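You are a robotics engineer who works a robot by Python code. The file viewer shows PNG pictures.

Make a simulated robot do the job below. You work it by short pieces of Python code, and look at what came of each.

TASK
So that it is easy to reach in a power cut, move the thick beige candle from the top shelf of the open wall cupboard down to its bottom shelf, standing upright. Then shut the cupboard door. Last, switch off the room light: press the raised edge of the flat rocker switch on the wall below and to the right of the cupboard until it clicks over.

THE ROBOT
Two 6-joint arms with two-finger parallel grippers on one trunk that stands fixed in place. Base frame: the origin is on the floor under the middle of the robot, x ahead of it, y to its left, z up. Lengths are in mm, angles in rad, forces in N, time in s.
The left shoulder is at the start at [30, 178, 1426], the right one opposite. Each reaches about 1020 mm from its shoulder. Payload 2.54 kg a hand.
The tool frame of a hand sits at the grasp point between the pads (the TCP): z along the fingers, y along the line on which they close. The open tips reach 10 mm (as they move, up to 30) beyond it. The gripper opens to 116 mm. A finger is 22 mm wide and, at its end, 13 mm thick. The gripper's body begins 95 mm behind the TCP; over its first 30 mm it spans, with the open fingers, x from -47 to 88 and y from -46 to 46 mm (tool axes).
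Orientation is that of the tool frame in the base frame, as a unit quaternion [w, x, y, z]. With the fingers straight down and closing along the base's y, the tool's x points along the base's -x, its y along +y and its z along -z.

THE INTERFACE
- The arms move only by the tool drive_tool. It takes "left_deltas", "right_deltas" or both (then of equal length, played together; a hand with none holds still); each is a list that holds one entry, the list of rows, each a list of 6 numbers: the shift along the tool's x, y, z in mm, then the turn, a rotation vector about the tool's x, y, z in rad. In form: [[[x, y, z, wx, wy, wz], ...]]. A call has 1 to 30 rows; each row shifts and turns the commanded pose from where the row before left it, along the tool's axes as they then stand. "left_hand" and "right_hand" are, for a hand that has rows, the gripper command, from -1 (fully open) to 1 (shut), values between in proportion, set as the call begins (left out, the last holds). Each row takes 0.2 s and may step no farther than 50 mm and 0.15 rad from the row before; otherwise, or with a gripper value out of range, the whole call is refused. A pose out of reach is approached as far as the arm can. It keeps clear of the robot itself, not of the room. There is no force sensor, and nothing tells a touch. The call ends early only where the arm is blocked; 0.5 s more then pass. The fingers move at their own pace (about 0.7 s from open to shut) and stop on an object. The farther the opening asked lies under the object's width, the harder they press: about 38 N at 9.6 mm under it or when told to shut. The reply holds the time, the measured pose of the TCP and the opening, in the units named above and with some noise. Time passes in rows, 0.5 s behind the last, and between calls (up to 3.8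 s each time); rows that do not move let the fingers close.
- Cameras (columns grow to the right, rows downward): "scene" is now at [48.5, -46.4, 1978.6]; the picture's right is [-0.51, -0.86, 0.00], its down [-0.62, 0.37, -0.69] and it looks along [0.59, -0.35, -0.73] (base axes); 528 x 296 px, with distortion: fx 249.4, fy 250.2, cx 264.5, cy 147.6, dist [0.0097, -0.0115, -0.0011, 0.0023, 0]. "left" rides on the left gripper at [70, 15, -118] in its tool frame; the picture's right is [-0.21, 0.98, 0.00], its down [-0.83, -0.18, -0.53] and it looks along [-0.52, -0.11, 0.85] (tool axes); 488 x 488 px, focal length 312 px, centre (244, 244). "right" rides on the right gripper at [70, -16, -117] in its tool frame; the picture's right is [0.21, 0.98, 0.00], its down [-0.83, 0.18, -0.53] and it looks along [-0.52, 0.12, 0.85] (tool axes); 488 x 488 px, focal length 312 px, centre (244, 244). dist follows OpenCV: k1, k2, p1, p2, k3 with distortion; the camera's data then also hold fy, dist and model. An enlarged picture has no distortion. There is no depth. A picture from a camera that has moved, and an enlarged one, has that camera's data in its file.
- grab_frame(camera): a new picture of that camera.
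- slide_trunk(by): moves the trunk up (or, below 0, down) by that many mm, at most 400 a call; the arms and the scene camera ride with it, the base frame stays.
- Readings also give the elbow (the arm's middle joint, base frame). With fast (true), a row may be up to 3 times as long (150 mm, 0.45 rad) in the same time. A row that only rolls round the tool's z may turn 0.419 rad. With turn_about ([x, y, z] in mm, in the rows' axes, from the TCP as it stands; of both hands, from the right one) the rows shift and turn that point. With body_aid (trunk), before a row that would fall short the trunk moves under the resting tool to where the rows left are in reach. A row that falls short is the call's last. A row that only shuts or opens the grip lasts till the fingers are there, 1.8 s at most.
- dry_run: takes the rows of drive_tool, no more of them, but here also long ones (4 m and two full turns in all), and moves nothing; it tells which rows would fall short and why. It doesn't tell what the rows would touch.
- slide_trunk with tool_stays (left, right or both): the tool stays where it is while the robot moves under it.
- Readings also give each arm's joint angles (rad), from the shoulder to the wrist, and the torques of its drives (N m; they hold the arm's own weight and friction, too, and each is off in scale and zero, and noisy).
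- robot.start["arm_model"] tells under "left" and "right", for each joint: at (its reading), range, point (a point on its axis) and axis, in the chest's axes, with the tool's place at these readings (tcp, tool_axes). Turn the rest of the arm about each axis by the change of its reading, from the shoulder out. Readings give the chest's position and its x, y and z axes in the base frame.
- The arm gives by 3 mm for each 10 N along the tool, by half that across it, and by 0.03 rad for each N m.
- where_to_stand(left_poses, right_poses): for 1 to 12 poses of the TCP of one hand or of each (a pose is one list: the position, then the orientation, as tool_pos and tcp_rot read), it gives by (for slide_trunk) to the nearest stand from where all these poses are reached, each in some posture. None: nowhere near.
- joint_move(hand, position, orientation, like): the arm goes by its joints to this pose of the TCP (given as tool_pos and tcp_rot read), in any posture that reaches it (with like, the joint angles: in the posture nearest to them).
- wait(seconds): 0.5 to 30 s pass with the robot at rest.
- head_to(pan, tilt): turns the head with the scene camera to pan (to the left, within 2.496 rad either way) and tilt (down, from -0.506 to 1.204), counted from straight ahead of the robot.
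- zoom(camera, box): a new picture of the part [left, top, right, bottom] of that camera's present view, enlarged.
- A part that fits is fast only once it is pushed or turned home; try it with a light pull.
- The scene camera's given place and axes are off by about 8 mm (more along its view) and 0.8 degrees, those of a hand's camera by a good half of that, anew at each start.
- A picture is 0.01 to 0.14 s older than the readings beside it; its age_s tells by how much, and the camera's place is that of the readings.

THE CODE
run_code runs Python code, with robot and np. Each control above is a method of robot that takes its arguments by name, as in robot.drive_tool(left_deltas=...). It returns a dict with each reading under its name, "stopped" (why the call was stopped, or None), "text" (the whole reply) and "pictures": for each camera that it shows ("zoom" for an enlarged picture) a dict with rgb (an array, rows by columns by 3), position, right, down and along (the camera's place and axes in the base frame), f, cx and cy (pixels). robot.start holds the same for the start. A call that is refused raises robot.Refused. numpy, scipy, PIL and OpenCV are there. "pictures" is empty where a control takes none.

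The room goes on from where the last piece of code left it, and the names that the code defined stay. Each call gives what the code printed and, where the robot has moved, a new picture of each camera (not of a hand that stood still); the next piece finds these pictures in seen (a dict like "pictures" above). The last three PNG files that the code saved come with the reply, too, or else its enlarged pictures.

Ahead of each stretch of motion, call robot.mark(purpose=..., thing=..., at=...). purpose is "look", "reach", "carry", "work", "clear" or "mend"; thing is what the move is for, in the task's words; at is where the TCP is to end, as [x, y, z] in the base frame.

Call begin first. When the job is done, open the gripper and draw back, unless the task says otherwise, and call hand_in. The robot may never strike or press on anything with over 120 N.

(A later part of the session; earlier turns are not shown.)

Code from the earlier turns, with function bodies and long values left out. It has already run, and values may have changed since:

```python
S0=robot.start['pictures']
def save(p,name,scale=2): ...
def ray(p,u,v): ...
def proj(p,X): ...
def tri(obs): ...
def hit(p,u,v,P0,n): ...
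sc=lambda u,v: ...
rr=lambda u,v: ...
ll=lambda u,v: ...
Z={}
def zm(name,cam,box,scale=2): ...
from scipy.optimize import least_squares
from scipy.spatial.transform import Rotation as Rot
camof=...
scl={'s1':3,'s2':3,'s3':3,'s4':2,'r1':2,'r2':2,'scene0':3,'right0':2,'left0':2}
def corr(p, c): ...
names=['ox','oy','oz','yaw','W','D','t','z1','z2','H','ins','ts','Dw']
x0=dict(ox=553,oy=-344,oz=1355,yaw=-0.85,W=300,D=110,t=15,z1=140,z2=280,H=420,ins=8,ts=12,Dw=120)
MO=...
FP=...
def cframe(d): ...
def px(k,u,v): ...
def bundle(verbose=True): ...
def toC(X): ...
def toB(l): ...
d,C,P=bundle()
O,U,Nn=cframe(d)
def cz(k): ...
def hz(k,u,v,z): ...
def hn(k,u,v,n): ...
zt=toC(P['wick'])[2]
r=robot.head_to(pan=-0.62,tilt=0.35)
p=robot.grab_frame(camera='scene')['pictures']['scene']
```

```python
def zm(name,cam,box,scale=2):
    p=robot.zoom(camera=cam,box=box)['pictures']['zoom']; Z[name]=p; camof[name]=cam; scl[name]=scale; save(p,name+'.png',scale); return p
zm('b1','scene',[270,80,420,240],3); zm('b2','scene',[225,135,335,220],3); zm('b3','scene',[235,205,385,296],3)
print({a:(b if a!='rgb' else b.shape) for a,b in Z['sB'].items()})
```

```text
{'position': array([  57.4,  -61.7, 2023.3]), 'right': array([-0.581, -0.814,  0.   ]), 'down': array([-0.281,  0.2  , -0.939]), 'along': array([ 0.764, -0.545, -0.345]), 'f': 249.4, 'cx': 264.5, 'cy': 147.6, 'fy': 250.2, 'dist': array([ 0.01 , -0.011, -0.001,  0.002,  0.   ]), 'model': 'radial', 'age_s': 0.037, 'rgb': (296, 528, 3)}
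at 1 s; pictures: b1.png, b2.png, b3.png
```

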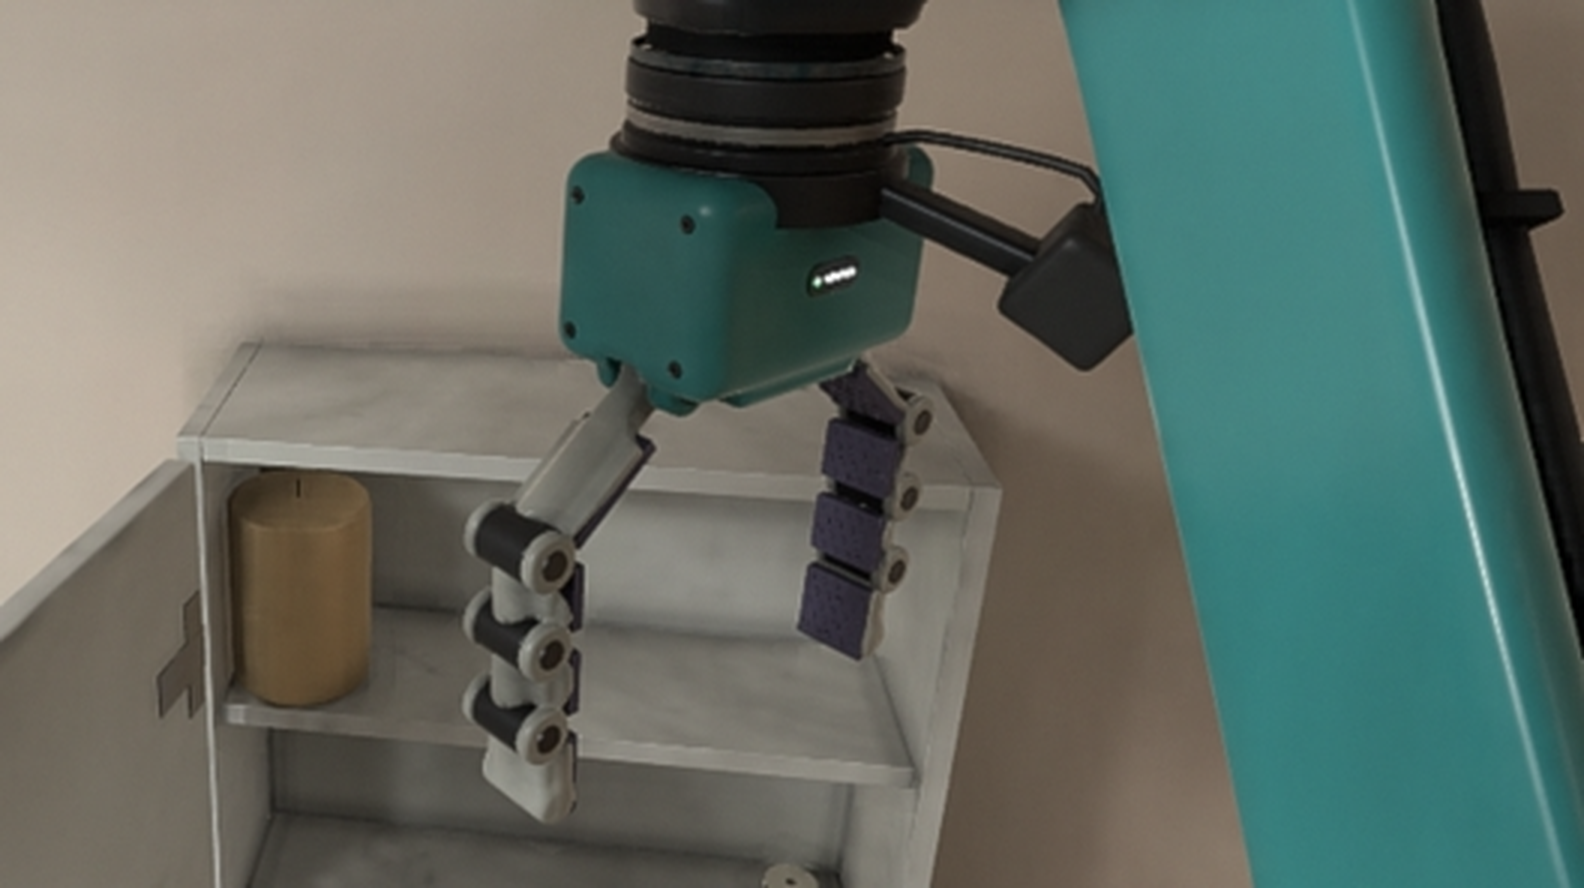

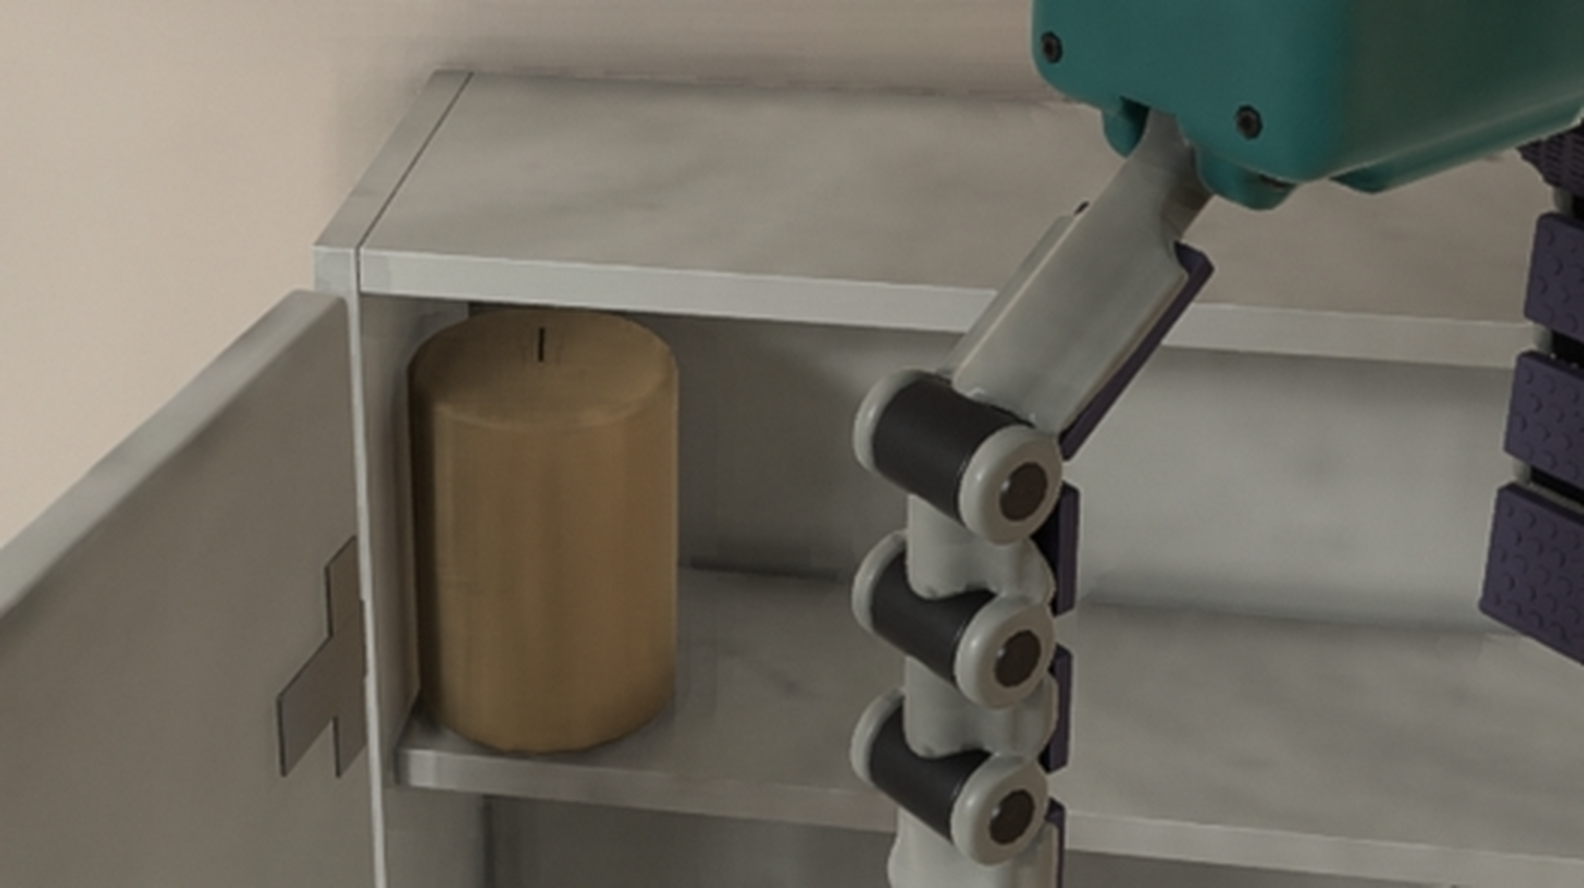

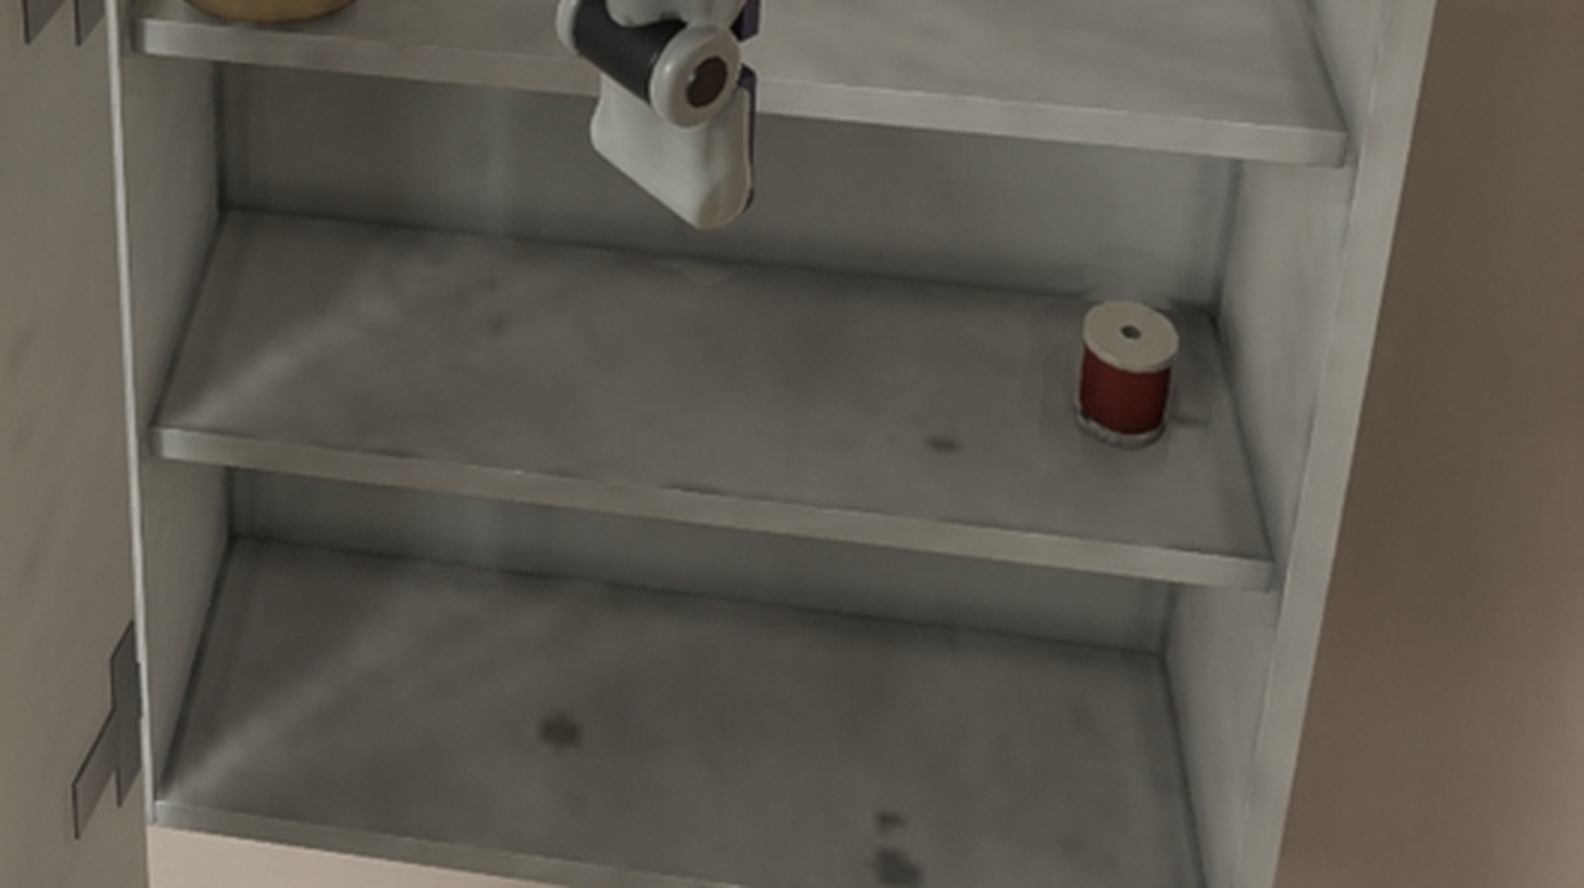

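```python
def q2R(q): return Rot.from_quat([q[1],q[2],q[3],q[0]]).as_matrix()
def R2q(R): q=Rot.from_matrix(R).as_quat(); return [float(q[3]),float(q[0]),float(q[1]),float(q[2])]
MO+=[('b2',314,246,'-t,0,H+t'),('b2',360,248,'0,0,H+t'),('b2',362,291,'0,0,H'),('b2',433,70,'-t,Dw,H+t'),('b2',473,72,'0,Dw,H+t'),('b2',399,749,'0,ins,z2'),('b2',400,783,'0,ins,z2-ts'),
('b3',152,427,'0,ins,z1'),('b3',153,456,'0,ins,z1-ts'),('b3',222,208,'0,D,z1'),('b3',1273,562,'W,ins,z1'),('b3',1215,313,'W,D,z1'),('b3',157,800,'0,0,0'),('b3',232,537,'0,D,0'),('b3',1166,654,'W,D,0'),('b3',1346,132,'W,ins,z2'),('b1',1001,487,'W+t,0,H+t')]
FP['spot1'].append(('b3',560,731));FP['spot3'].append(('b3',889,820));FP['spool'].append(('b3',1130,332));FP['wick'].append(('b2',541,360))
FP['h1'].append(('b2',283,776));FP['h2'].append(('b2',277,698));FP['h3'].append(('b2',338,778));FP['h4'].append(('b2',325,565)); FP['doortf'].append(('sB',340,838))
TR0=(np.array([276.4,-330.4,1795.0]),q2R([0,0,1,0])); TL0=(np.array([364.7,-22.2,1794.7]),q2R([0,0,1,0]))
# tool points: (pic,u,v,pose,expr)
TO=[('right0',106,408,TR0,'fx,-fy,f1'),('right0',822,544,TR0,'fx,fy,f1'),('right0',14,476,TR0,'fx,-fy2,f2'),('right0',887,629,TR0,'fx,fy2,f2'),
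('r2',218,545,TR0,'fx,-fy,f1'),
('s2',965,336,TR0,'fx,-fy,f1'),('s2',1038,165,TR0,'fx,-fy2,f2'),('s2',231,587,TR0,'fx,fy,f1'),('s2',263,402,TR0,'fx,fy2,f2'),('s2',301,195,TR0,'fx,fy3,f3'),
('b1',895,570,TR0,'fx,-fy,f1'),('b1',907,498,TR0,'fx,-fy2,f2'),('b1',920,418,TR0,'fx,-fy3,f3'),('b1',546,737,TR0,'fx,fy,f1'),('b1',549,654,TR0,'fx,fy2,f2'),('b1',553,566,TR0,'fx,fy3,f3'),
('left0',140,537,TL0,'fx,-fy,f1'),('left0',842,404,TL0,'fx,fy,f1'),('left0',72,620,TL0,'fx,-fy2,f2'),('left0',923,470,TL0,'fx,fy2,f2'),
('scene0',533,193,TL0,'fx,-fy,f1'),('scene0',519,135,TL0,'fx,-fy2,f2'),('scene0',503,71,TL0,'fx,-fy3,f3'),('scene0',146,300,TL0,'fx,fy,f1'),('scene0',96,243,TL0,'fx,fy2,f2'),('scene0',44,175,TL0,'fx,fy3,f3')]
x0.update(dict(fx=13,fy=68,fy2=68,fy3=68,f1=-15,f2=-37,f3=-60)); names=list(x0)
def bundle(verbose=True):
    fk=list(FP)
    X0=[tri([(Z[k],*px(k,u,v)) for k,u,v in FP[f]])[0] for f in fk]
    v0=np.r_[[x0[n] for n in names],np.zeros(18),np.ravel(X0)]
    N=len(names)
    def un(v):
        return dict(zip(names,v[:N])),{'scene':v[N:N+6],'right':v[N+6:N+12],'left':v[N+12:N+18]},dict(zip(fk,v[N+18:].reshape(-1,3)))
    lab=[]
    def res(v):
        d,C,P=un(v); O,u,n=cframe(d); r=[]; lab.clear()
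        cc={k:corr(Z[k],C[camof[k]]) for k in camof}
        for k,a,b,e in MO:
            l=eval(e,{},d); X=O+l[0]*u+l[1]*n+np.array([0,0,l[2]])
            r+=list((proj(cc[k],X)-px(k,a,b))/Z[k]['f']/0.0015); lab.extend([(k,e)]*2)
        for f in fk:
            for k,a,b in FP[f]: r+=list((proj(cc[k],P[f])-px(k,a,b))/Z[k]['f']/(0.003 if Z[k]['f']<320 else 0.0015)); lab.extend([(k,f)]*2)
        for k,a,b,T,e in TO:
            X=T[0]+T[1]@np.array(eval(e,{},d)); r+=list((proj(cc[k],X)-px(k,a,b))/Z[k]['f']/0.005); lab.extend([(k,e)]*2)
        r+=list(C['scene']/[4,4,7,.01,.01,.01])+list(C['right']/[2.5,2.5,4,.006,.006,.006])+list(C['left']/[2.5,2.5,4,.006,.006,.006]); lab.extend(['prior']*18)
        return np.array(r)
    s=least_squares(res,v0,loss='soft_l1',x_scale='jac')
    d,C,P=un(s.x); sd=np.sqrt(np.diag(np.linalg.inv(s.jac.T@s.jac)))
    if verbose:
        print({k:(round(float(d[k]),3),round(float(sd[i]),3)) for i,k in enumerate(names)}); print(C); print('rms',np.sqrt(np.mean(s.fun**2)),[(lab[i],round(float(s.fun[i]),1)) for i in np.argsort(-np.abs(s.fun))[:6]])
    x0.update(d)
    return d,C,P
d,C,P=bundle()
O,U,Nn=cframe(d)
for k in P: print(k,P[k],toC(P[k]))
# candle silhouette
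SIL=[('s1',473,320),('s1',476,660),('s1',771,310),('s1',746,660),('b2',409,385),('b2',418,680),('b2',678,385),('b2',676,680),('r1',168,585),('r1',298,262),('r1',497,645),('r1',573,300)]
def fitc():
    def f(v):
        c=toB([v[0],v[1],0])[:2]; r=[]
        for k,a,b in SIL:
            o,dd=ray(cz(k),*px(k,a,b)); e=dd[:2]/np.linalg.norm(dd[:2]); w=c-o[:2]
            r.append(abs(w[0]*e[1]-w[1]*e[0])-v[2])
        return r
    s=least_squares(f,[35,47,35]); return s.x,s.fun
print(fitc())
```

```text
{'ox': (575.619, 3.121), 'oy': (-340.226, 1.384), 'oz': (1310.243, 4.2), 'yaw': (-0.782, 0.002), 'W': (333.799, 1.607), 'D': (113.661, 0.951), 't': (11.603, 0.356), 'z1': (147.412, 1.464), 'z2': (297.7, 2.057), 'H': (437.519, 2.409), 'ins': (10.471, 0.936), 'ts': (11.286, 0.676), 'Dw': (125.459, 1.875), 'fx': (11.364, 1.426), 'fy': (70.112, 0.543), 'fy2': (70.913, 0.566), 'fy3': (71.671, 0.718), 'f1': (-17.582, 1.57), 'f2': (-41.536, 1.542), 'f3': (-65.925, 1.525)}
{'scene': array([-6.677,  4.029,  2.674, -0.022, -0.002,  0.005]), 'right': array([ 3.523, -0.541, -3.731, -0.001, -0.002, -0.004]), 'left': array([ 0.762,  1.884, -4.641,  0.002,  0.013, -0.001])}
rms 0.5296191276459021 [('prior', 2.2), ('prior', -2.2), (('r2', 'W,ins,z1'), -1.9), ('prior', -1.7), (('s3', 'W,ins,z1-ts'), -1.6), ('prior', 1.4)]
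spot1 [ 520.109 -465.242 1309.301] [127.797  48.768  -0.942]
spot2 [ 418.472 -519.53  1308.941] [237.953  14.96   -1.302]
spot3 [ 429.914 -529.054 1311.33 ] [236.641  29.789   1.087]
spool [ 410.516 -594.851 1490.306] [296.98   62.418 180.062]
wick [ 584.604 -397.445 1709.301] [ 34.246  46.712 399.058]
h1 [ 529.627 -287.146 1655.037] [ -5.22  -70.039 344.794]
h2 [ 529.297 -286.899 1676.691] [ -5.162 -70.448 366.447]
h3 [ 545.581 -310.049 1636.065] [ -0.224 -42.578 325.821]
h4 [ 545.533 -309.729 1696.05 ] [ -0.417 -42.837 385.807]
doorbf [ 355.842  -34.225 1299.757] [ -62.074 -371.598  -10.486]
doortf [ 357.54   -34.08  1755.381] [ -63.375 -370.496  445.137]
doorbh [ 559.068 -325.687 1297.913] [  1.357 -21.988 -12.331]
(array([35.107, 44.995, 35.609]), array([ 0.002, -0.324, -0.15 ,  0.404, -0.144,  0.648,  0.176, -0.232,
       -0.392,  0.202,  0.357, -0.547]))
at 1 s; pictures: none, as the robot has not moved
```

```python
from scipy.spatial.transform import Slerp
UP=np.array([0,0,1.])
def ori(head,pitch=0,camup=True):
    z=np.array([np.cos(head)*np.cos(pitch),np.sin(head)*np.cos(pitch),-np.sin(pitch)])
    x=UP-(UP@z)*z; x/=np.linalg.norm(x)
    if not camup: x=-x
    return np.array([x,np.cross(z,x),z]).T
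def oriC(th,pitch=0): return ori(d['yaw']+np.radians(th),np.radians(pitch))
def ik(side,p,R,zs,prev=None):
    S=np.array([30,178 if side=='left' else -178,zs]); w=p-245*R[:,2]-S
    az=np.arctan2(w[1],w[0]); r=np.hypot(w[0],w[1])-100; h=w[2]-1.6; D=np.hypot(r,h)
    j1=np.arctan2(r,h)-np.arccos(np.clip((354**2+D*D-325**2)/(2*354*D),-1,1))
    j3=np.arctan2(r-354*np.sin(j1),h-354*np.cos(j1))%(2*np.pi)
    M=Rot.from_euler('z',-az).as_matrix()@R
    B=np.array([[0,0,-1],[0,1,0],[1,0,0.]]).T  # tool axes at j4=j5=j6=0
    a=Rot.from_matrix(M@B.T).as_euler('XYX')
    return np.array([az if side=='left' else -az,j1,j3,*a]),D
print(ik('right',*TR0,1426),ik('left',*TL0,1426))
# hand as points in tool frame
def tipz(w):
    dy=w/2+13.5-33; return 10+np.sqrt(47**2-dy**2)-27
def box(x,y,z,n=4): return np.array(np.meshgrid(np.linspace(*x,n),np.linspace(*y,n),np.linspace(*z,n))).reshape(3,-1).T
def handpts(w,side):
    t=tipz(w); L={}
    for s,nm in((1,'f+'),(-1,'f-')):
        L[nm]=np.r_[box((-11,11),(s*w/2,s*(w/2+13)),(t-20,t)),box((-13,13),(s*w/2,s*(w/2+22)),(t-85,t-20),6)]
    L['body']=box((-30,30),(-46,46),(-150,-95),6)
    cy=-16 if side=='right' else 15
    L['cam']=box((50,92),(cy-20,cy+20),(-155,-103))
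    a=np.linspace(0,2*np.pi,16,endpoint=False)
    L['wrist']=np.array([[r*np.cos(q),r*np.sin(q),z] for q in a for z,r in((-155,35),(-175,35),(-195,40),(-220,50),(-245,55),(-275,50))])
    return L
def sdbox(Q,lo,hi):
    lo=np.array(lo);hi=np.array(hi); q=np.maximum(lo-Q,Q-hi); return np.linalg.norm(np.maximum(q,0),axis=1)+np.minimum(q.max(1),0)
HINGE=np.array([-8.,-12.]); DOOR=[np.radians(100.3)]
def obstacles(Q,door=None):
    W,t,H,D=d['W'],d['t'],d['H'],d['D']; o={}
    o['L']=sdbox(Q,(-t,0,-t),(0,125,H+t)); o['R']=sdbox(Q,(W,0,-t),(W+t,125,H+t)); o['top']=sdbox(Q,(0,0,H),(W,125,H+t)); o['bot']=sdbox(Q,(0,0,-t),(W,125,0))
    o['mid']=sdbox(Q,(0,d['ins'],d['z1']-d['ts']),(W,125,d['z1'])); o['up']=sdbox(Q,(0,d['ins'],d['z2']-d['ts']),(W,125,d['z2'])); o['back']=sdbox(Q,(0,D,0),(W,125,H)); o['wall']=d['Dw']-Q[:,1]
    a=DOOR[0] if door is None else door; e=np.array([np.cos(a),-np.sin(a)]); m=np.array([np.sin(a),np.cos(a)])
    q=Q[:,:2]-HINGE; o['door']=sdbox(np.c_[q@e,q@m,Q[:,2]],(5,-8,-12),(365,11,447))
    return o
def clear(side,p,R,w,door=None,extra=None):
    out=[]; L=handpts(w,side)
    if extra is not None: L['load']=extra
    for k,Q in L.items():
        X=p+Q@R.T-O; Qc=np.c_[X@U,X@Nn,X[:,2]]
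        for n,s in obstacles(Qc,door).items(): out.append((round(float(s.min()),1),k,n))
    return sorted(out)
CAND=np.array([35,46.,d['z2']])
for th in 55,60,65,70:
    R=oriC(th); pg=toB(CAND+[0,0,52])-R[:,2]*(tipz(70)-10)
    print(th,pg,clear('right',pg,R,82)[:5],ik('right',pg,R,1166))
for th in 20,30,40:
    R=oriC(th); pg=toB([160,55,52])-R[:,2]*17
    print(th,pg,clear('right',pg,R,90)[:4],ik('right',pg,R,1166))
R=oriC(0); ps=toB([570,112,-150])-R[:,2]*25; print(ps,ik('right',ps,R,1166))
poses=[list(toB(CAND+[0,0,52])-oriC(65)[:,2]*17)+R2q(oriC(65)),list(toB([160,55,52])-oriC(30)[:,2]*17)+R2q(oriC(30)),list(ps)+R2q(R)]
print(robot.where_to_stand(right_poses=[[float(x) for x in q] for q in poses])['text'])
```

```text
(array([ 0.554, -0.021,  0.651,  0.   ,  1.571, -0.554]), np.float64(641.11474829517)) (array([-0.539,  0.375,  0.516,  0.   ,  1.571, -0.539]), np.float64(677.3252402153854))
55 [ 566.47  -400.545 1659.943] [(-2.1, 'f-', 'L'), (9.4, 'f-', 'door'), (19.2, 'f+', 'back'), (19.8, 'cam', 'top'), (22.0, 'body', 'up')] (array([0.733, 0.009, 1.131, 1.571, 0.91 , 1.571]), np.float64(575.1552375360869))
60 [ 566.802 -402.024 1659.943] [(1.6, 'f-', 'L'), (10.7, 'cam', 'top'), (13.1, 'f-', 'door'), (17.2, 'f+', 'back'), (22.0, 'body', 'up')] (array([0.765, 0.063, 1.129, 1.571, 1.029, 1.571]), np.float64(585.1393992255533))
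65 [ 567.262 -403.467 1659.943] [(1.2, 'cam', 'top'), (5.5, 'f-', 'L'), (15.6, 'f+', 'back'), (18.0, 'f-', 'door'), (22.0, 'body', 'up')] (array([0.79 , 0.124, 1.122, 1.571, 1.142, 1.571]), np.float64(596.3251028299699))
70 [ 567.847 -404.866 1659.943] [(-4.2, 'cam', 'top'), (9.8, 'f-', 'L'), (9.9, 'wrist', 'R'), (12.8, 'f+', 'back'), (18.3, 'f-', 'door')] (array([0.809, 0.19 , 1.109, 1.571, 1.248, 1.571]), np.float64(608.5915248954559))
20 [ 486.397 -485.335 1362.243] [(33.7, 'f+', 'back'), (39.0, 'f+', 'bot'), (39.0, 'f-', 'bot'), (40.9, 'body', 'bot')] (array([ 0.718, -0.22 ,  2.054,  1.571,  0.285,  1.571]), np.float64(286.89784708621136))
30 [ 485.392 -488.123 1362.243] [(24.9, 'f+', 'back'), (29.1, 'body', 'bot'), (36.7, 'f+', 'wall'), (39.0, 'f+', 'bot')] (array([ 0.847, -0.158,  2.068,  1.571,  0.588,  1.571]), np.float64(301.39963432045886))
40 [ 484.886 -491.042 1362.243] [(17.2, 'f+', 'back'), (22.0, 'body', 'bot'), (29.0, 'f+', 'wall'), (39.0, 'f+', 'bot')] (array([ 0.946, -0.066,  2.081,  1.571,  0.862,  1.571]), np.float64(325.14710093941403))
[ 235.47  -805.809 1160.243] (array([1.501, 0.641, 2.681, 1.571, 0.719, 1.571]), np.float64(356.2633560320896))
by: -200.0
at 1 s; pictures: scene
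```

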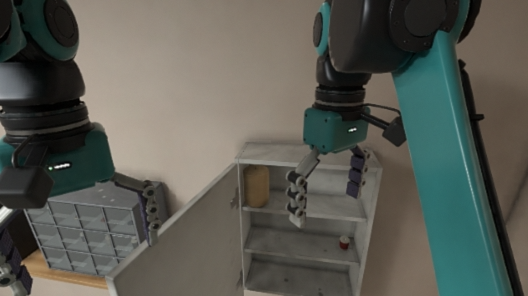

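```python
HINGE=np.array([-12.5,-17.]); DOOR=[np.radians(100.4)]
def obstacles(Q,door=None):
    W,t,H,D=d['W'],d['t'],d['H'],d['D']; o={}
    o['L']=sdbox(Q,(-t,0,-t),(0,125,H+t)); o['R']=sdbox(Q,(W,0,-t),(W+t,125,H+t)); o['top']=sdbox(Q,(0,0,H),(W,125,H+t)); o['bot']=sdbox(Q,(0,0,-t),(W,125,0))
    o['mid']=sdbox(Q,(0,d['ins'],d['z1']-d['ts']),(W,125,d['z1'])); o['up']=sdbox(Q,(0,d['ins'],d['z2']-d['ts']),(W,125,d['z2'])); o['back']=sdbox(Q,(0,D,0),(W,125,H)); o['wall']=d['Dw']-Q[:,1]
    a=DOOR[0] if door is None else door; e=np.array([np.cos(a),-np.sin(a)]); m=np.array([np.sin(a),np.cos(a)])
    q=Q[:,:2]-HINGE; o['door']=sdbox(np.c_[q@e,q@m,Q[:,2]],(1,0,-12),(358,16,447))
    return o
def doorpt(a,rad,off,z):
    e=np.array([np.cos(a),-np.sin(a)]); m=np.array([np.sin(a),np.cos(a)]); q=HINGE+rad*e-off*m; return toB([q[0],q[1],z])
def ease(n,k=0.3):
    t=(np.arange(n)+.5)/n; v=np.minimum(1,np.minimum(t,1-t)/k); v=np.sin(v*np.pi/2); s=np.cumsum(v); return s/s[-1]
def bez(Ps,s):
    Ps=[np.array(p,float) for p in Ps]
    while len(Ps)>1: Ps=[a+(b-a)*s for a,b in zip(Ps,Ps[1:])]
    return Ps[0]
def slerp(R0,R1,s): return R0@Rot.from_rotvec(s*Rot.from_matrix(R0.T@R1).as_rotvec()).as_matrix()
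def rows(T0,path):
    p,R=T0; out=[]
    for q,Rq in path:
        out.append([float(x) for x in np.r_[R.T@(q-p),Rot.from_matrix(R.T@Rq).as_rotvec()]]); p,R=q,Rq
    a=np.array(out); assert np.linalg.norm(a[:,:3],axis=1).max()<=50 and np.linalg.norm(a[:,3:],axis=1).max()<=0.15,(np.linalg.norm(a[:,:3],axis=1).max(),np.linalg.norm(a[:,3:],axis=1).max())
    return [out]
CMD={'right':TR0,'left':TL0}
TH=63; DZ=250
RG=oriC(TH); P1=toB([160,-85,d['z2']+46+DZ])
RL=ori(np.radians(-80),0,False); PL=doorpt(DOOR[0],290,75,290+DZ)-RL[:,2]*25
print(P1,PL)
ss=ease(27,0.25)
pr=[(bez([TR0[0],P1],s),slerp(TR0[1],RG,s)) for s in ss]
pl=[(bez([TL0[0],TL0[0]+[20,15,45],PL],s),slerp(TL0[1],RL,s)) for s in ss]
for (a,Ra),(b,Rb) in list(zip(pr,pl))[::2]:
    print(*ik('right',a,Ra,1426),clear('right',a,Ra,100)[0],'|',*ik('left',b,Rb,1426),clear('left',b,Rb,50)[0])
print(robot.dry_run(right_deltas=rows(TR0,pr),left_deltas=rows(TL0,pl))['text'])
```

```text
[ 402.537 -393.774 1903.943] [ 464.258  -13.765 1850.243]
[ 0.561 -0.012  0.649  0.008  1.578 -0.55 ] 642.3846433682544 (163.1, 'f-', 'top') | [-0.538  0.364  0.522 -0.001  1.562 -0.532] 676.876414631367 (8.4, 'f-', 'door')
[ 0.611  0.056  0.629  0.071  1.633 -0.515] 651.3629595674935 (161.2, 'f-', 'top') | [-0.524  0.291  0.555 -0.015  1.496 -0.474] 673.0940616450579 (12.9, 'f-', 'door')
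[ 0.693  0.171  0.595  0.183  1.732 -0.436] 663.8655716203469 (159.8, 'f-', 'top') | [-0.492  0.184  0.593 -0.053  1.381 -0.36 ] 664.8745024805777 (19.8, 'f-', 'door')
[ 0.784  0.294  0.566  0.325  1.849 -0.31 ] 672.7151687231502 (160.2, 'f-', 'top') | [-0.437  0.072  0.635 -0.13   1.25  -0.192] 652.3143613792964 (28.2, 'f-', 'door')
[ 0.867  0.356  0.594  0.483  1.952 -0.145] 674.189517175643 (161.3, 'f-', 'top') | [-0.363 -0.027  0.682 -0.253  1.14   0.02 ] 636.8664856138083 (36.6, 'f-', 'door')
[0.94  0.337 0.696 0.657 2.029 0.056] 668.1536951781239 (150.1, 'wrist', 'wall') | [-0.272 -0.11   0.737 -0.424  1.069  0.271] 619.1366421088961 (44.5, 'f-', 'door')
[1.004 0.284 0.817 0.844 2.071 0.287] 655.1403511096166 (144.3, 'wrist', 'wall') | [-0.173 -0.174  0.804 -0.628  1.05   0.544] 599.6877495394341 (52.1, 'f-', 'door')
[1.059 0.217 0.932 1.033 2.068 0.535] 636.1248303661607 (150.7, 'wrist', 'wall') | [-0.076 -0.215  0.883 -0.838  1.086  0.807] 579.3760655585531 (59.7, 'f-', 'door')
[1.103 0.139 1.031 1.208 2.018 0.783] 612.5953542638825 (149.4, 'f+', 'top') | [ 0.007 -0.232  0.975 -1.03   1.16   1.033] 559.4055762949889 (67.4, 'f-', 'door')
[1.135 0.052 1.108 1.354 1.922 1.018] 586.6279731602212 (144.1, 'f+', 'top') | [ 0.069 -0.223  1.075 -1.198  1.253  1.216] 541.3028430138063 (74.5, 'f-', 'door')
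[ 1.152 -0.041  1.157  1.464  1.784  1.232] 560.9544284707673 (140.3, 'f+', 'top') | [ 0.107 -0.188  1.179 -1.345  1.352  1.364] 526.8156585948722 (80.3, 'f-', 'door')
[ 1.149 -0.129  1.172  1.532  1.624  1.411] 540.5308290929472 (137.1, 'f+', 'top') | [ 0.124 -0.134  1.273 -1.466  1.44   1.476] 518.2319587912815 (85.5, 'f-', 'door')
[ 1.133 -0.19   1.165  1.563  1.493  1.529] 529.4513686879648 (134.3, 'f+', 'top') | [ 0.126 -0.084  1.335 -1.544  1.501  1.547] 515.5385490799705 (88.0, 'f-', 'door')
[ 1.125 -0.21   1.159  1.571  1.442  1.571] 526.3312594779027 (133.3, 'f+', 'top') | [ 0.126 -0.064  1.356 -1.571  1.522  1.571] 515.3180971974205 (88.9, 'f-', 'door')
right hand would fall short: row 8, 9, 10, 11, 12, 13, 14, 15, 16, 17, 18, 19, 20, 21, 22, 23, 24, 25 (row 8: the arm would meet the robot's body; short by 8.0 mm and 0.14 rad; another posture of the arm reaches the last pose; with body_aid the robot looks for a place from which the rows are in reach)
at 1 s; pictures: scene
```

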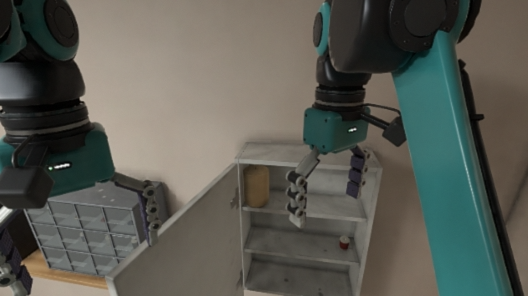

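```python
BM=np.array([[0,0,-1],[0,1,0],[1,0,0.]]).T
def wr(side,p,R):
    j,_=ik(side,p,R,1426); return p-245*R[:,2], j[3:]
def fkw(side,w,a):
    S=np.array([30,178 if side=='left' else -178]); az=np.arctan2(w[1]-S[1],w[0]-S[0])
    R=Rot.from_euler('z',az).as_matrix()@Rot.from_euler('XYX',a).as_matrix()@BM
    return w+245*R[:,2],R
def jpath(side,T0,T1,ss):
    w0,a0=wr(side,*T0); w1,a1=wr(side,*T1); out=[]
    for s in ss:
        _,R=fkw(side,w0+(w1-w0)*s,a0+(a1-a0)*s); out.append((w0+(w1-w0)*s+245*R[:,2],R))
    return out
ss=ease(28,0.22)
pr=jpath('right',TR0,(P1,RG),ss)
pl=[(bez([TL0[0],TL0[0]+[20,15,45],PL],s),slerp(TL0[1],RL,s)) for s in ss]
for (a,Ra),(b,Rb) in list(zip(pr,pl))[::3]:
    print(a,*ik('right',a,Ra,1426),clear('right',a,Ra,100)[0],'|',clear('left',b,Rb,50)[0])
print(robot.dry_run(right_deltas=rows(TR0,pr),left_deltas=rows(TL0,pl))['text'])
print(clear('right',P1-[0,0,DZ],RG,90)[:2],clear('left',PL-[0,0,DZ],RL,0)[:2])
```

```text
[ 277.068 -329.481 1794.274] [ 0.557 -0.023  0.655  0.008  1.57  -0.542] 640.3858646785876 (163.9, 'f-', 'top') | (8.4, 'f-', 'door')
[ 287.292 -317.772 1786.095] [ 0.602 -0.06   0.702  0.125  1.561 -0.385] 630.4676887590516 (161.0, 'f+', 'door') | (16.5, 'f-', 'door')
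[ 307.815 -302.997 1779.815] [ 0.677 -0.108  0.772  0.318  1.545 -0.123] 614.4303830634149 (129.6, 'f+', 'door') | (27.9, 'f-', 'door')
[ 331.887 -295.298 1782.485] [ 0.755 -0.147  0.838  0.519  1.528  0.147] 598.4066997483877 (110.6, 'f+', 'door') | (39.6, 'f-', 'door')
[ 356.25  -296.429 1793.666] [ 0.831 -0.176  0.902  0.719  1.512  0.418] 583.0258947171866 (109.0, 'f+', 'door') | (50.4, 'f-', 'door')
[ 378.12  -306.695 1812.184] [ 0.905 -0.196  0.963  0.919  1.495  0.689] 568.3497052686487 (123.8, 'f+', 'door') | (61.2, 'f-', 'door')
[ 394.831 -325.629 1836.564] [ 0.976 -0.209  1.023  1.119  1.479  0.96 ] 554.448240713791 (122.0, 'f+', 'top') | (71.8, 'f-', 'door')
[ 404.089 -352.13  1865.092] [ 1.044 -0.214  1.083  1.319  1.462  1.23 ] 541.3990637881603 (122.5, 'f+', 'top') | (80.3, 'f-', 'door')
[ 404.628 -380.903 1892.517] [ 1.102 -0.212  1.137  1.498  1.448  1.472] 530.5452962894998 (130.5, 'f+', 'top') | (86.9, 'f-', 'door')
[ 402.537 -393.774 1903.943] [ 1.125 -0.21   1.159  1.571  1.442  1.571] 526.3312594779028 (133.3, 'f+', 'top') | (88.9, 'f-', 'door')
every row is in reach
[(47.8, 'f+', 'up'), (84.4, 'f+', 'top')] [(62.9, 'f-', 'door'), (74.7, 'f+', 'door')]
at 1 s; pictures: scene
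```

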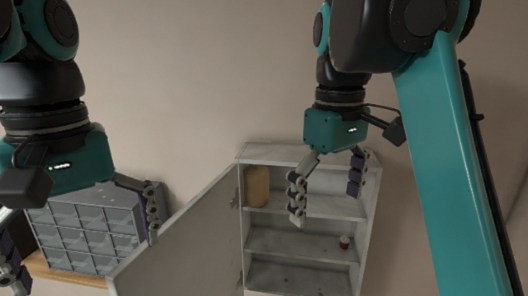

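```python
def gcmd(w): return float(1-2*w/116.)
LAST={}
def meas(r,side): return np.array(r[side+'_tool_pos']),q2R(r[side+'_tcp_rot'])
def report(r):
    LAST['r']=r
    print('t',r['t'],'stopped',r['stopped'],'chest',r['chest position'])
    for s in 'right','left':
        p,R=meas(r,s); print(s,p,'C',toC(p),'err',p-CMD[s][0],Rot.from_matrix(CMD[s][1].T@R).as_rotvec(),'w',r[s+'_width'],'q',r[s+'_joint angles'],'tq',r[s+'_joint torques'])
def go(right=None,left=None,rg=None,lg=None,**kw):
    if right is not None: kw['right_deltas']=rows(CMD['right'],right)
    if left is not None: kw['left_deltas']=rows(CMD['left'],left)
    if rg is not None: kw['right_hand']=rg
    if lg is not None: kw['left_hand']=lg
    r=robot.drive_tool(**kw)
    if right is not None: CMD['right']=right[-1]
    if left is not None: CMD['left']=left[-1]
    report(r); return r
robot.mark(purpose='reach',thing='thick beige candle',at=[float(x) for x in P1-[0,0,DZ]])
r=go(pr,pl,rg=gcmd(84),lg=1.0)
ok=r['stopped'] is None and all(np.linalg.norm(meas(r,s)[0]-CMD[s][0])<6 for s in CMD)
if ok:
    r=robot.slide_trunk(by=-DZ)
    for s in CMD: CMD[s]=(CMD[s][0]-[0,0,DZ],CMD[s][1])
    report(r)
```

```text
t 8.2 stopped None chest [3.1, -0.5, 1424.7]
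right [ 401.6 -391.6 1906.3] C [159.119 -87.197 596.057] err [-0.937  2.174  2.357] [0.001 0.    0.   ] w 83.8 q [1.131, -0.218, 0.0, 1.14, 1.573, 1.449, 1.571] tq [0.22, -7.65, 0.63, -12.29, 1.89, -0.08, 0.0]
left [ 461.2  -12.6 1852.3] C [-151.689 -312.123  542.057] err [-3.058  1.165  2.057] [ 0.003  0.001 -0.003] w 0.2 q [0.133, -0.077, 0.0, 1.335, 1.569, 1.532, -1.569] tq [0.84, -7.24, -0.85, -14.62, 2.2, -0.04, 0.1]
t 11.9 stopped None chest [2.4, 0.3, 1176.6]
right [ 401.3 -392.  1655.3] C [159.614 -87.127 345.057] err [-1.237  1.774  1.357] [-0.001  0.002  0.001] w 83.8 q [1.131, -0.22, 0.0, 1.145, 1.573, 1.45, 1.571] tq [0.93, -7.6, 0.42, -12.11, 1.86, 0.09, -0.04]
left [ 461.4  -14.1 1601. ] C [-150.766 -310.924  290.757] err [-2.858 -0.335  0.757] [ 0.002  0.002 -0.002] w 0.2 q [0.131, -0.077, 0.0, 1.342, 1.569, 1.531, -1.569] tq [0.63, -7.35, -0.86, -14.52, 2.15, -0.11, 0.12]
at 12 s; pictures: scene, right, left
```

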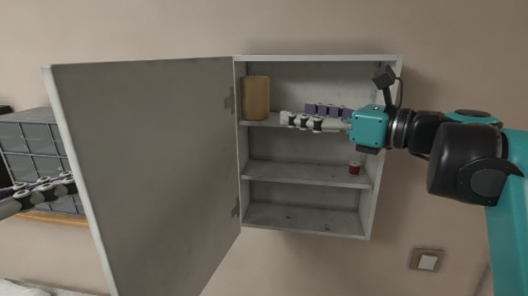

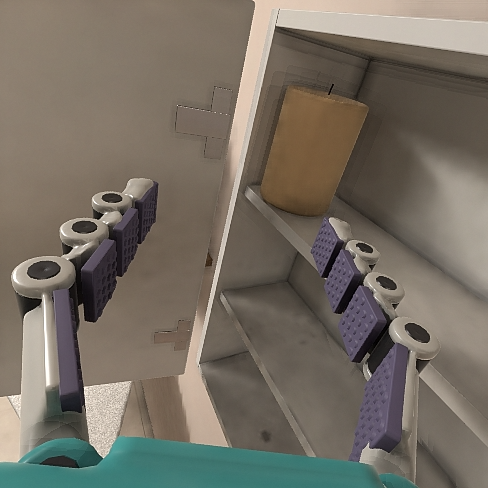

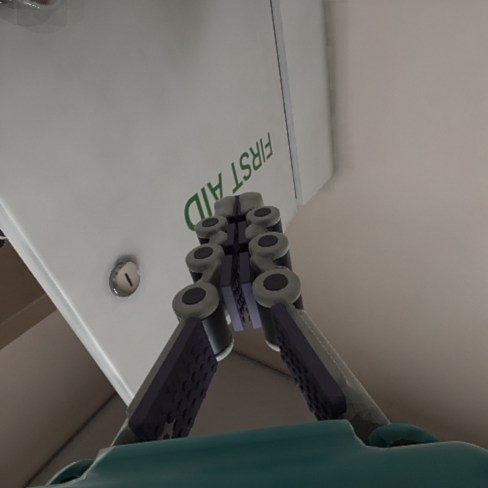

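```python
def keep(name,p,cam,scale): Z[name]=p; camof[name]=cam; scl[name]=scale; return p
keep('rC',seen['right'],'right',2); keep('sC',seen['scene'],'scene',3); keep('lC',seen['left'],'left',2)
TR1=meas(LAST['r'],'right'); TL1=meas(LAST['r'],'left')
zm('c1','right',[165,0,405,240],2); zm('c2','scene',[215,45,405,150],3); save(Z['rC'],'rC.png',2)
```

```text
at 12 s; pictures: c1.png, c2.png, rC.png
```

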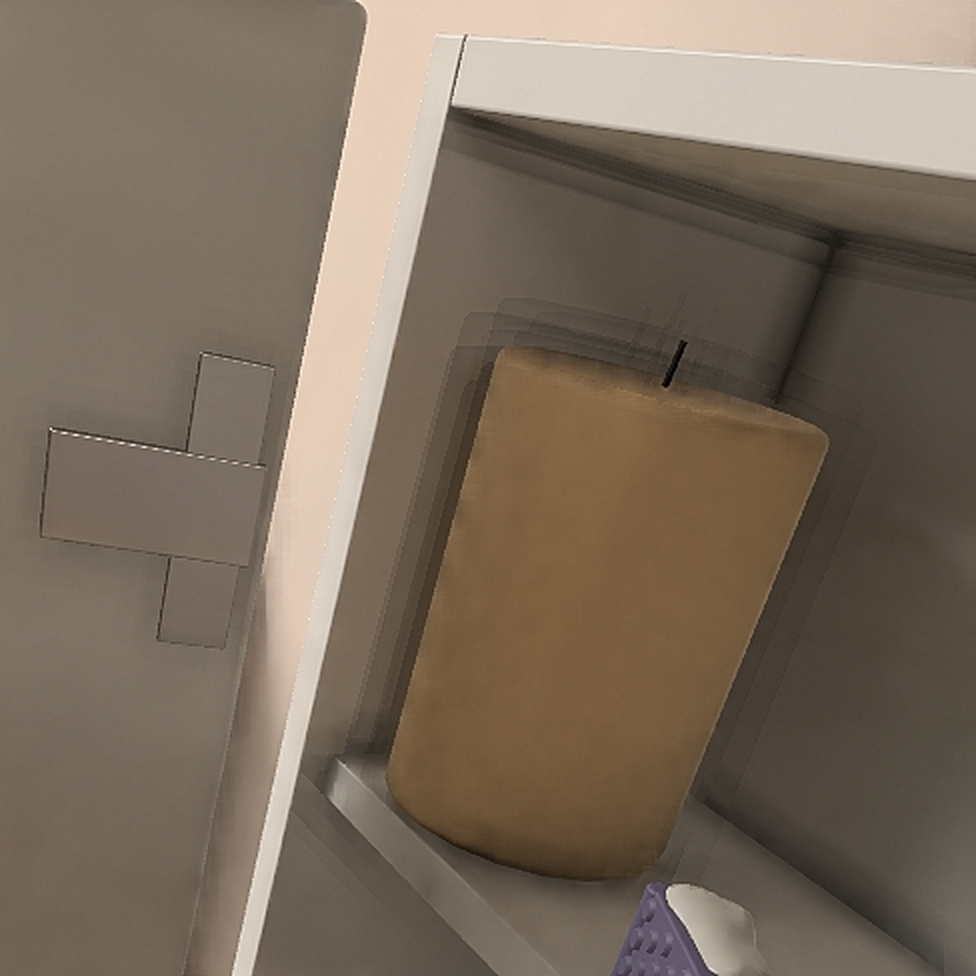

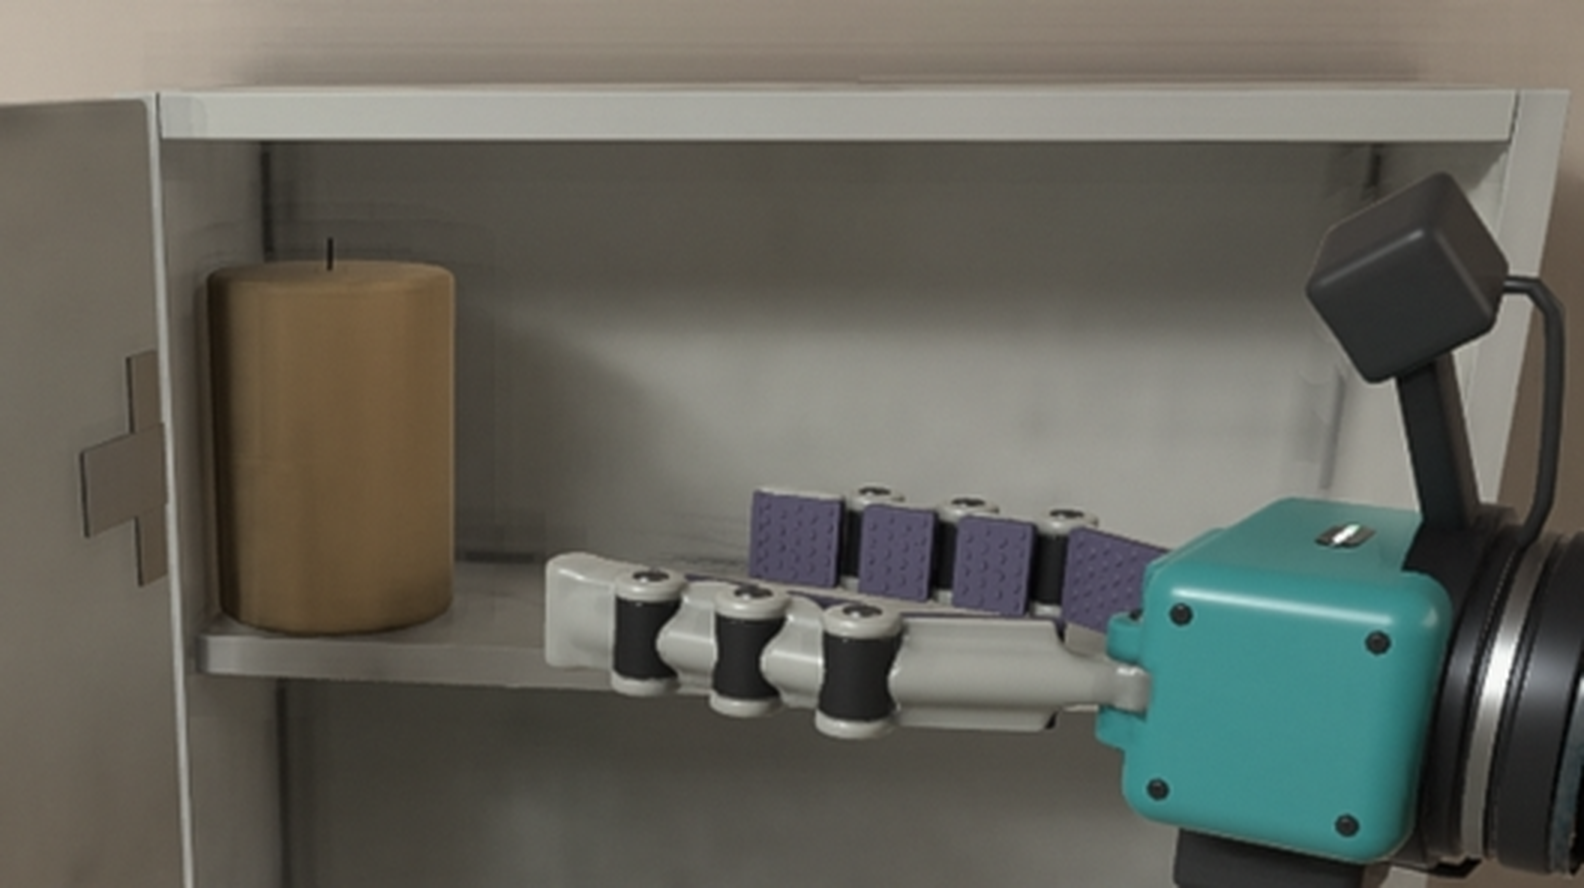

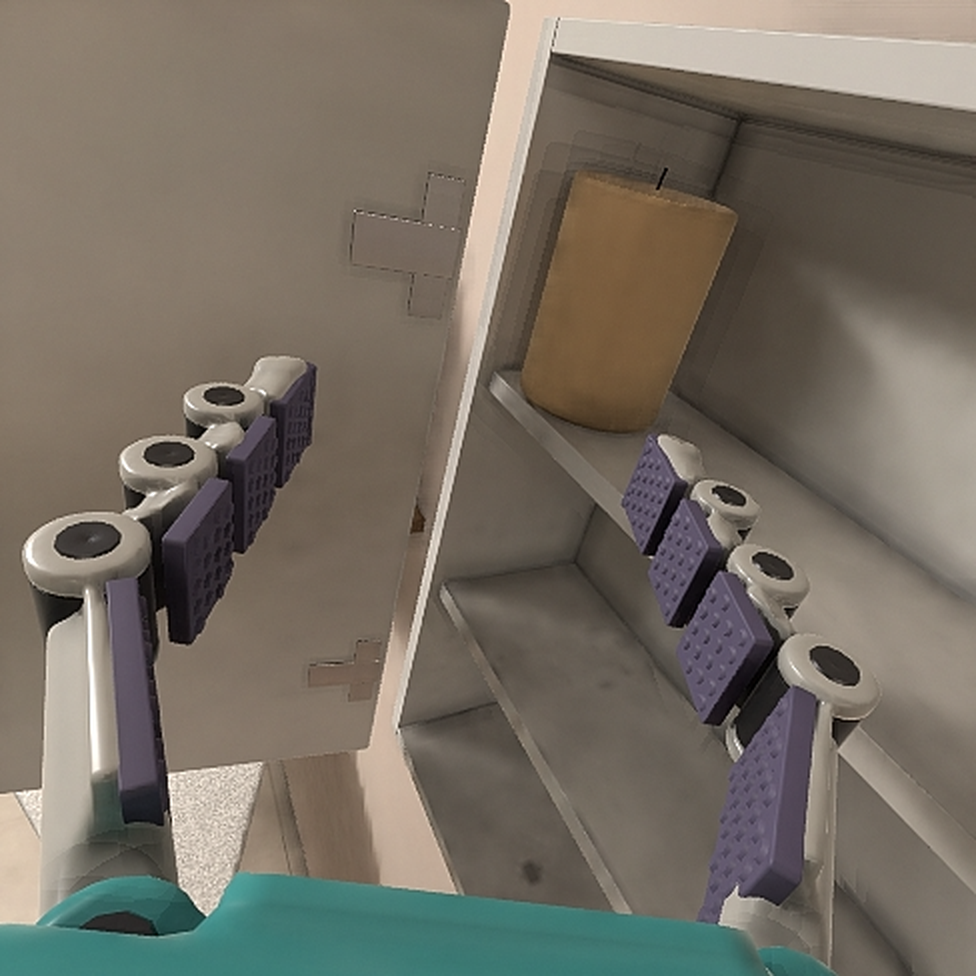

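```python
zm('c3','scene',[220,145,400,246],3); zm('c4','scene',[398,240,458,280],2); save(Z['lC'],'lC.png',2)
```

```text
at 12 s; pictures: c3.png, c4.png, lC.png
```

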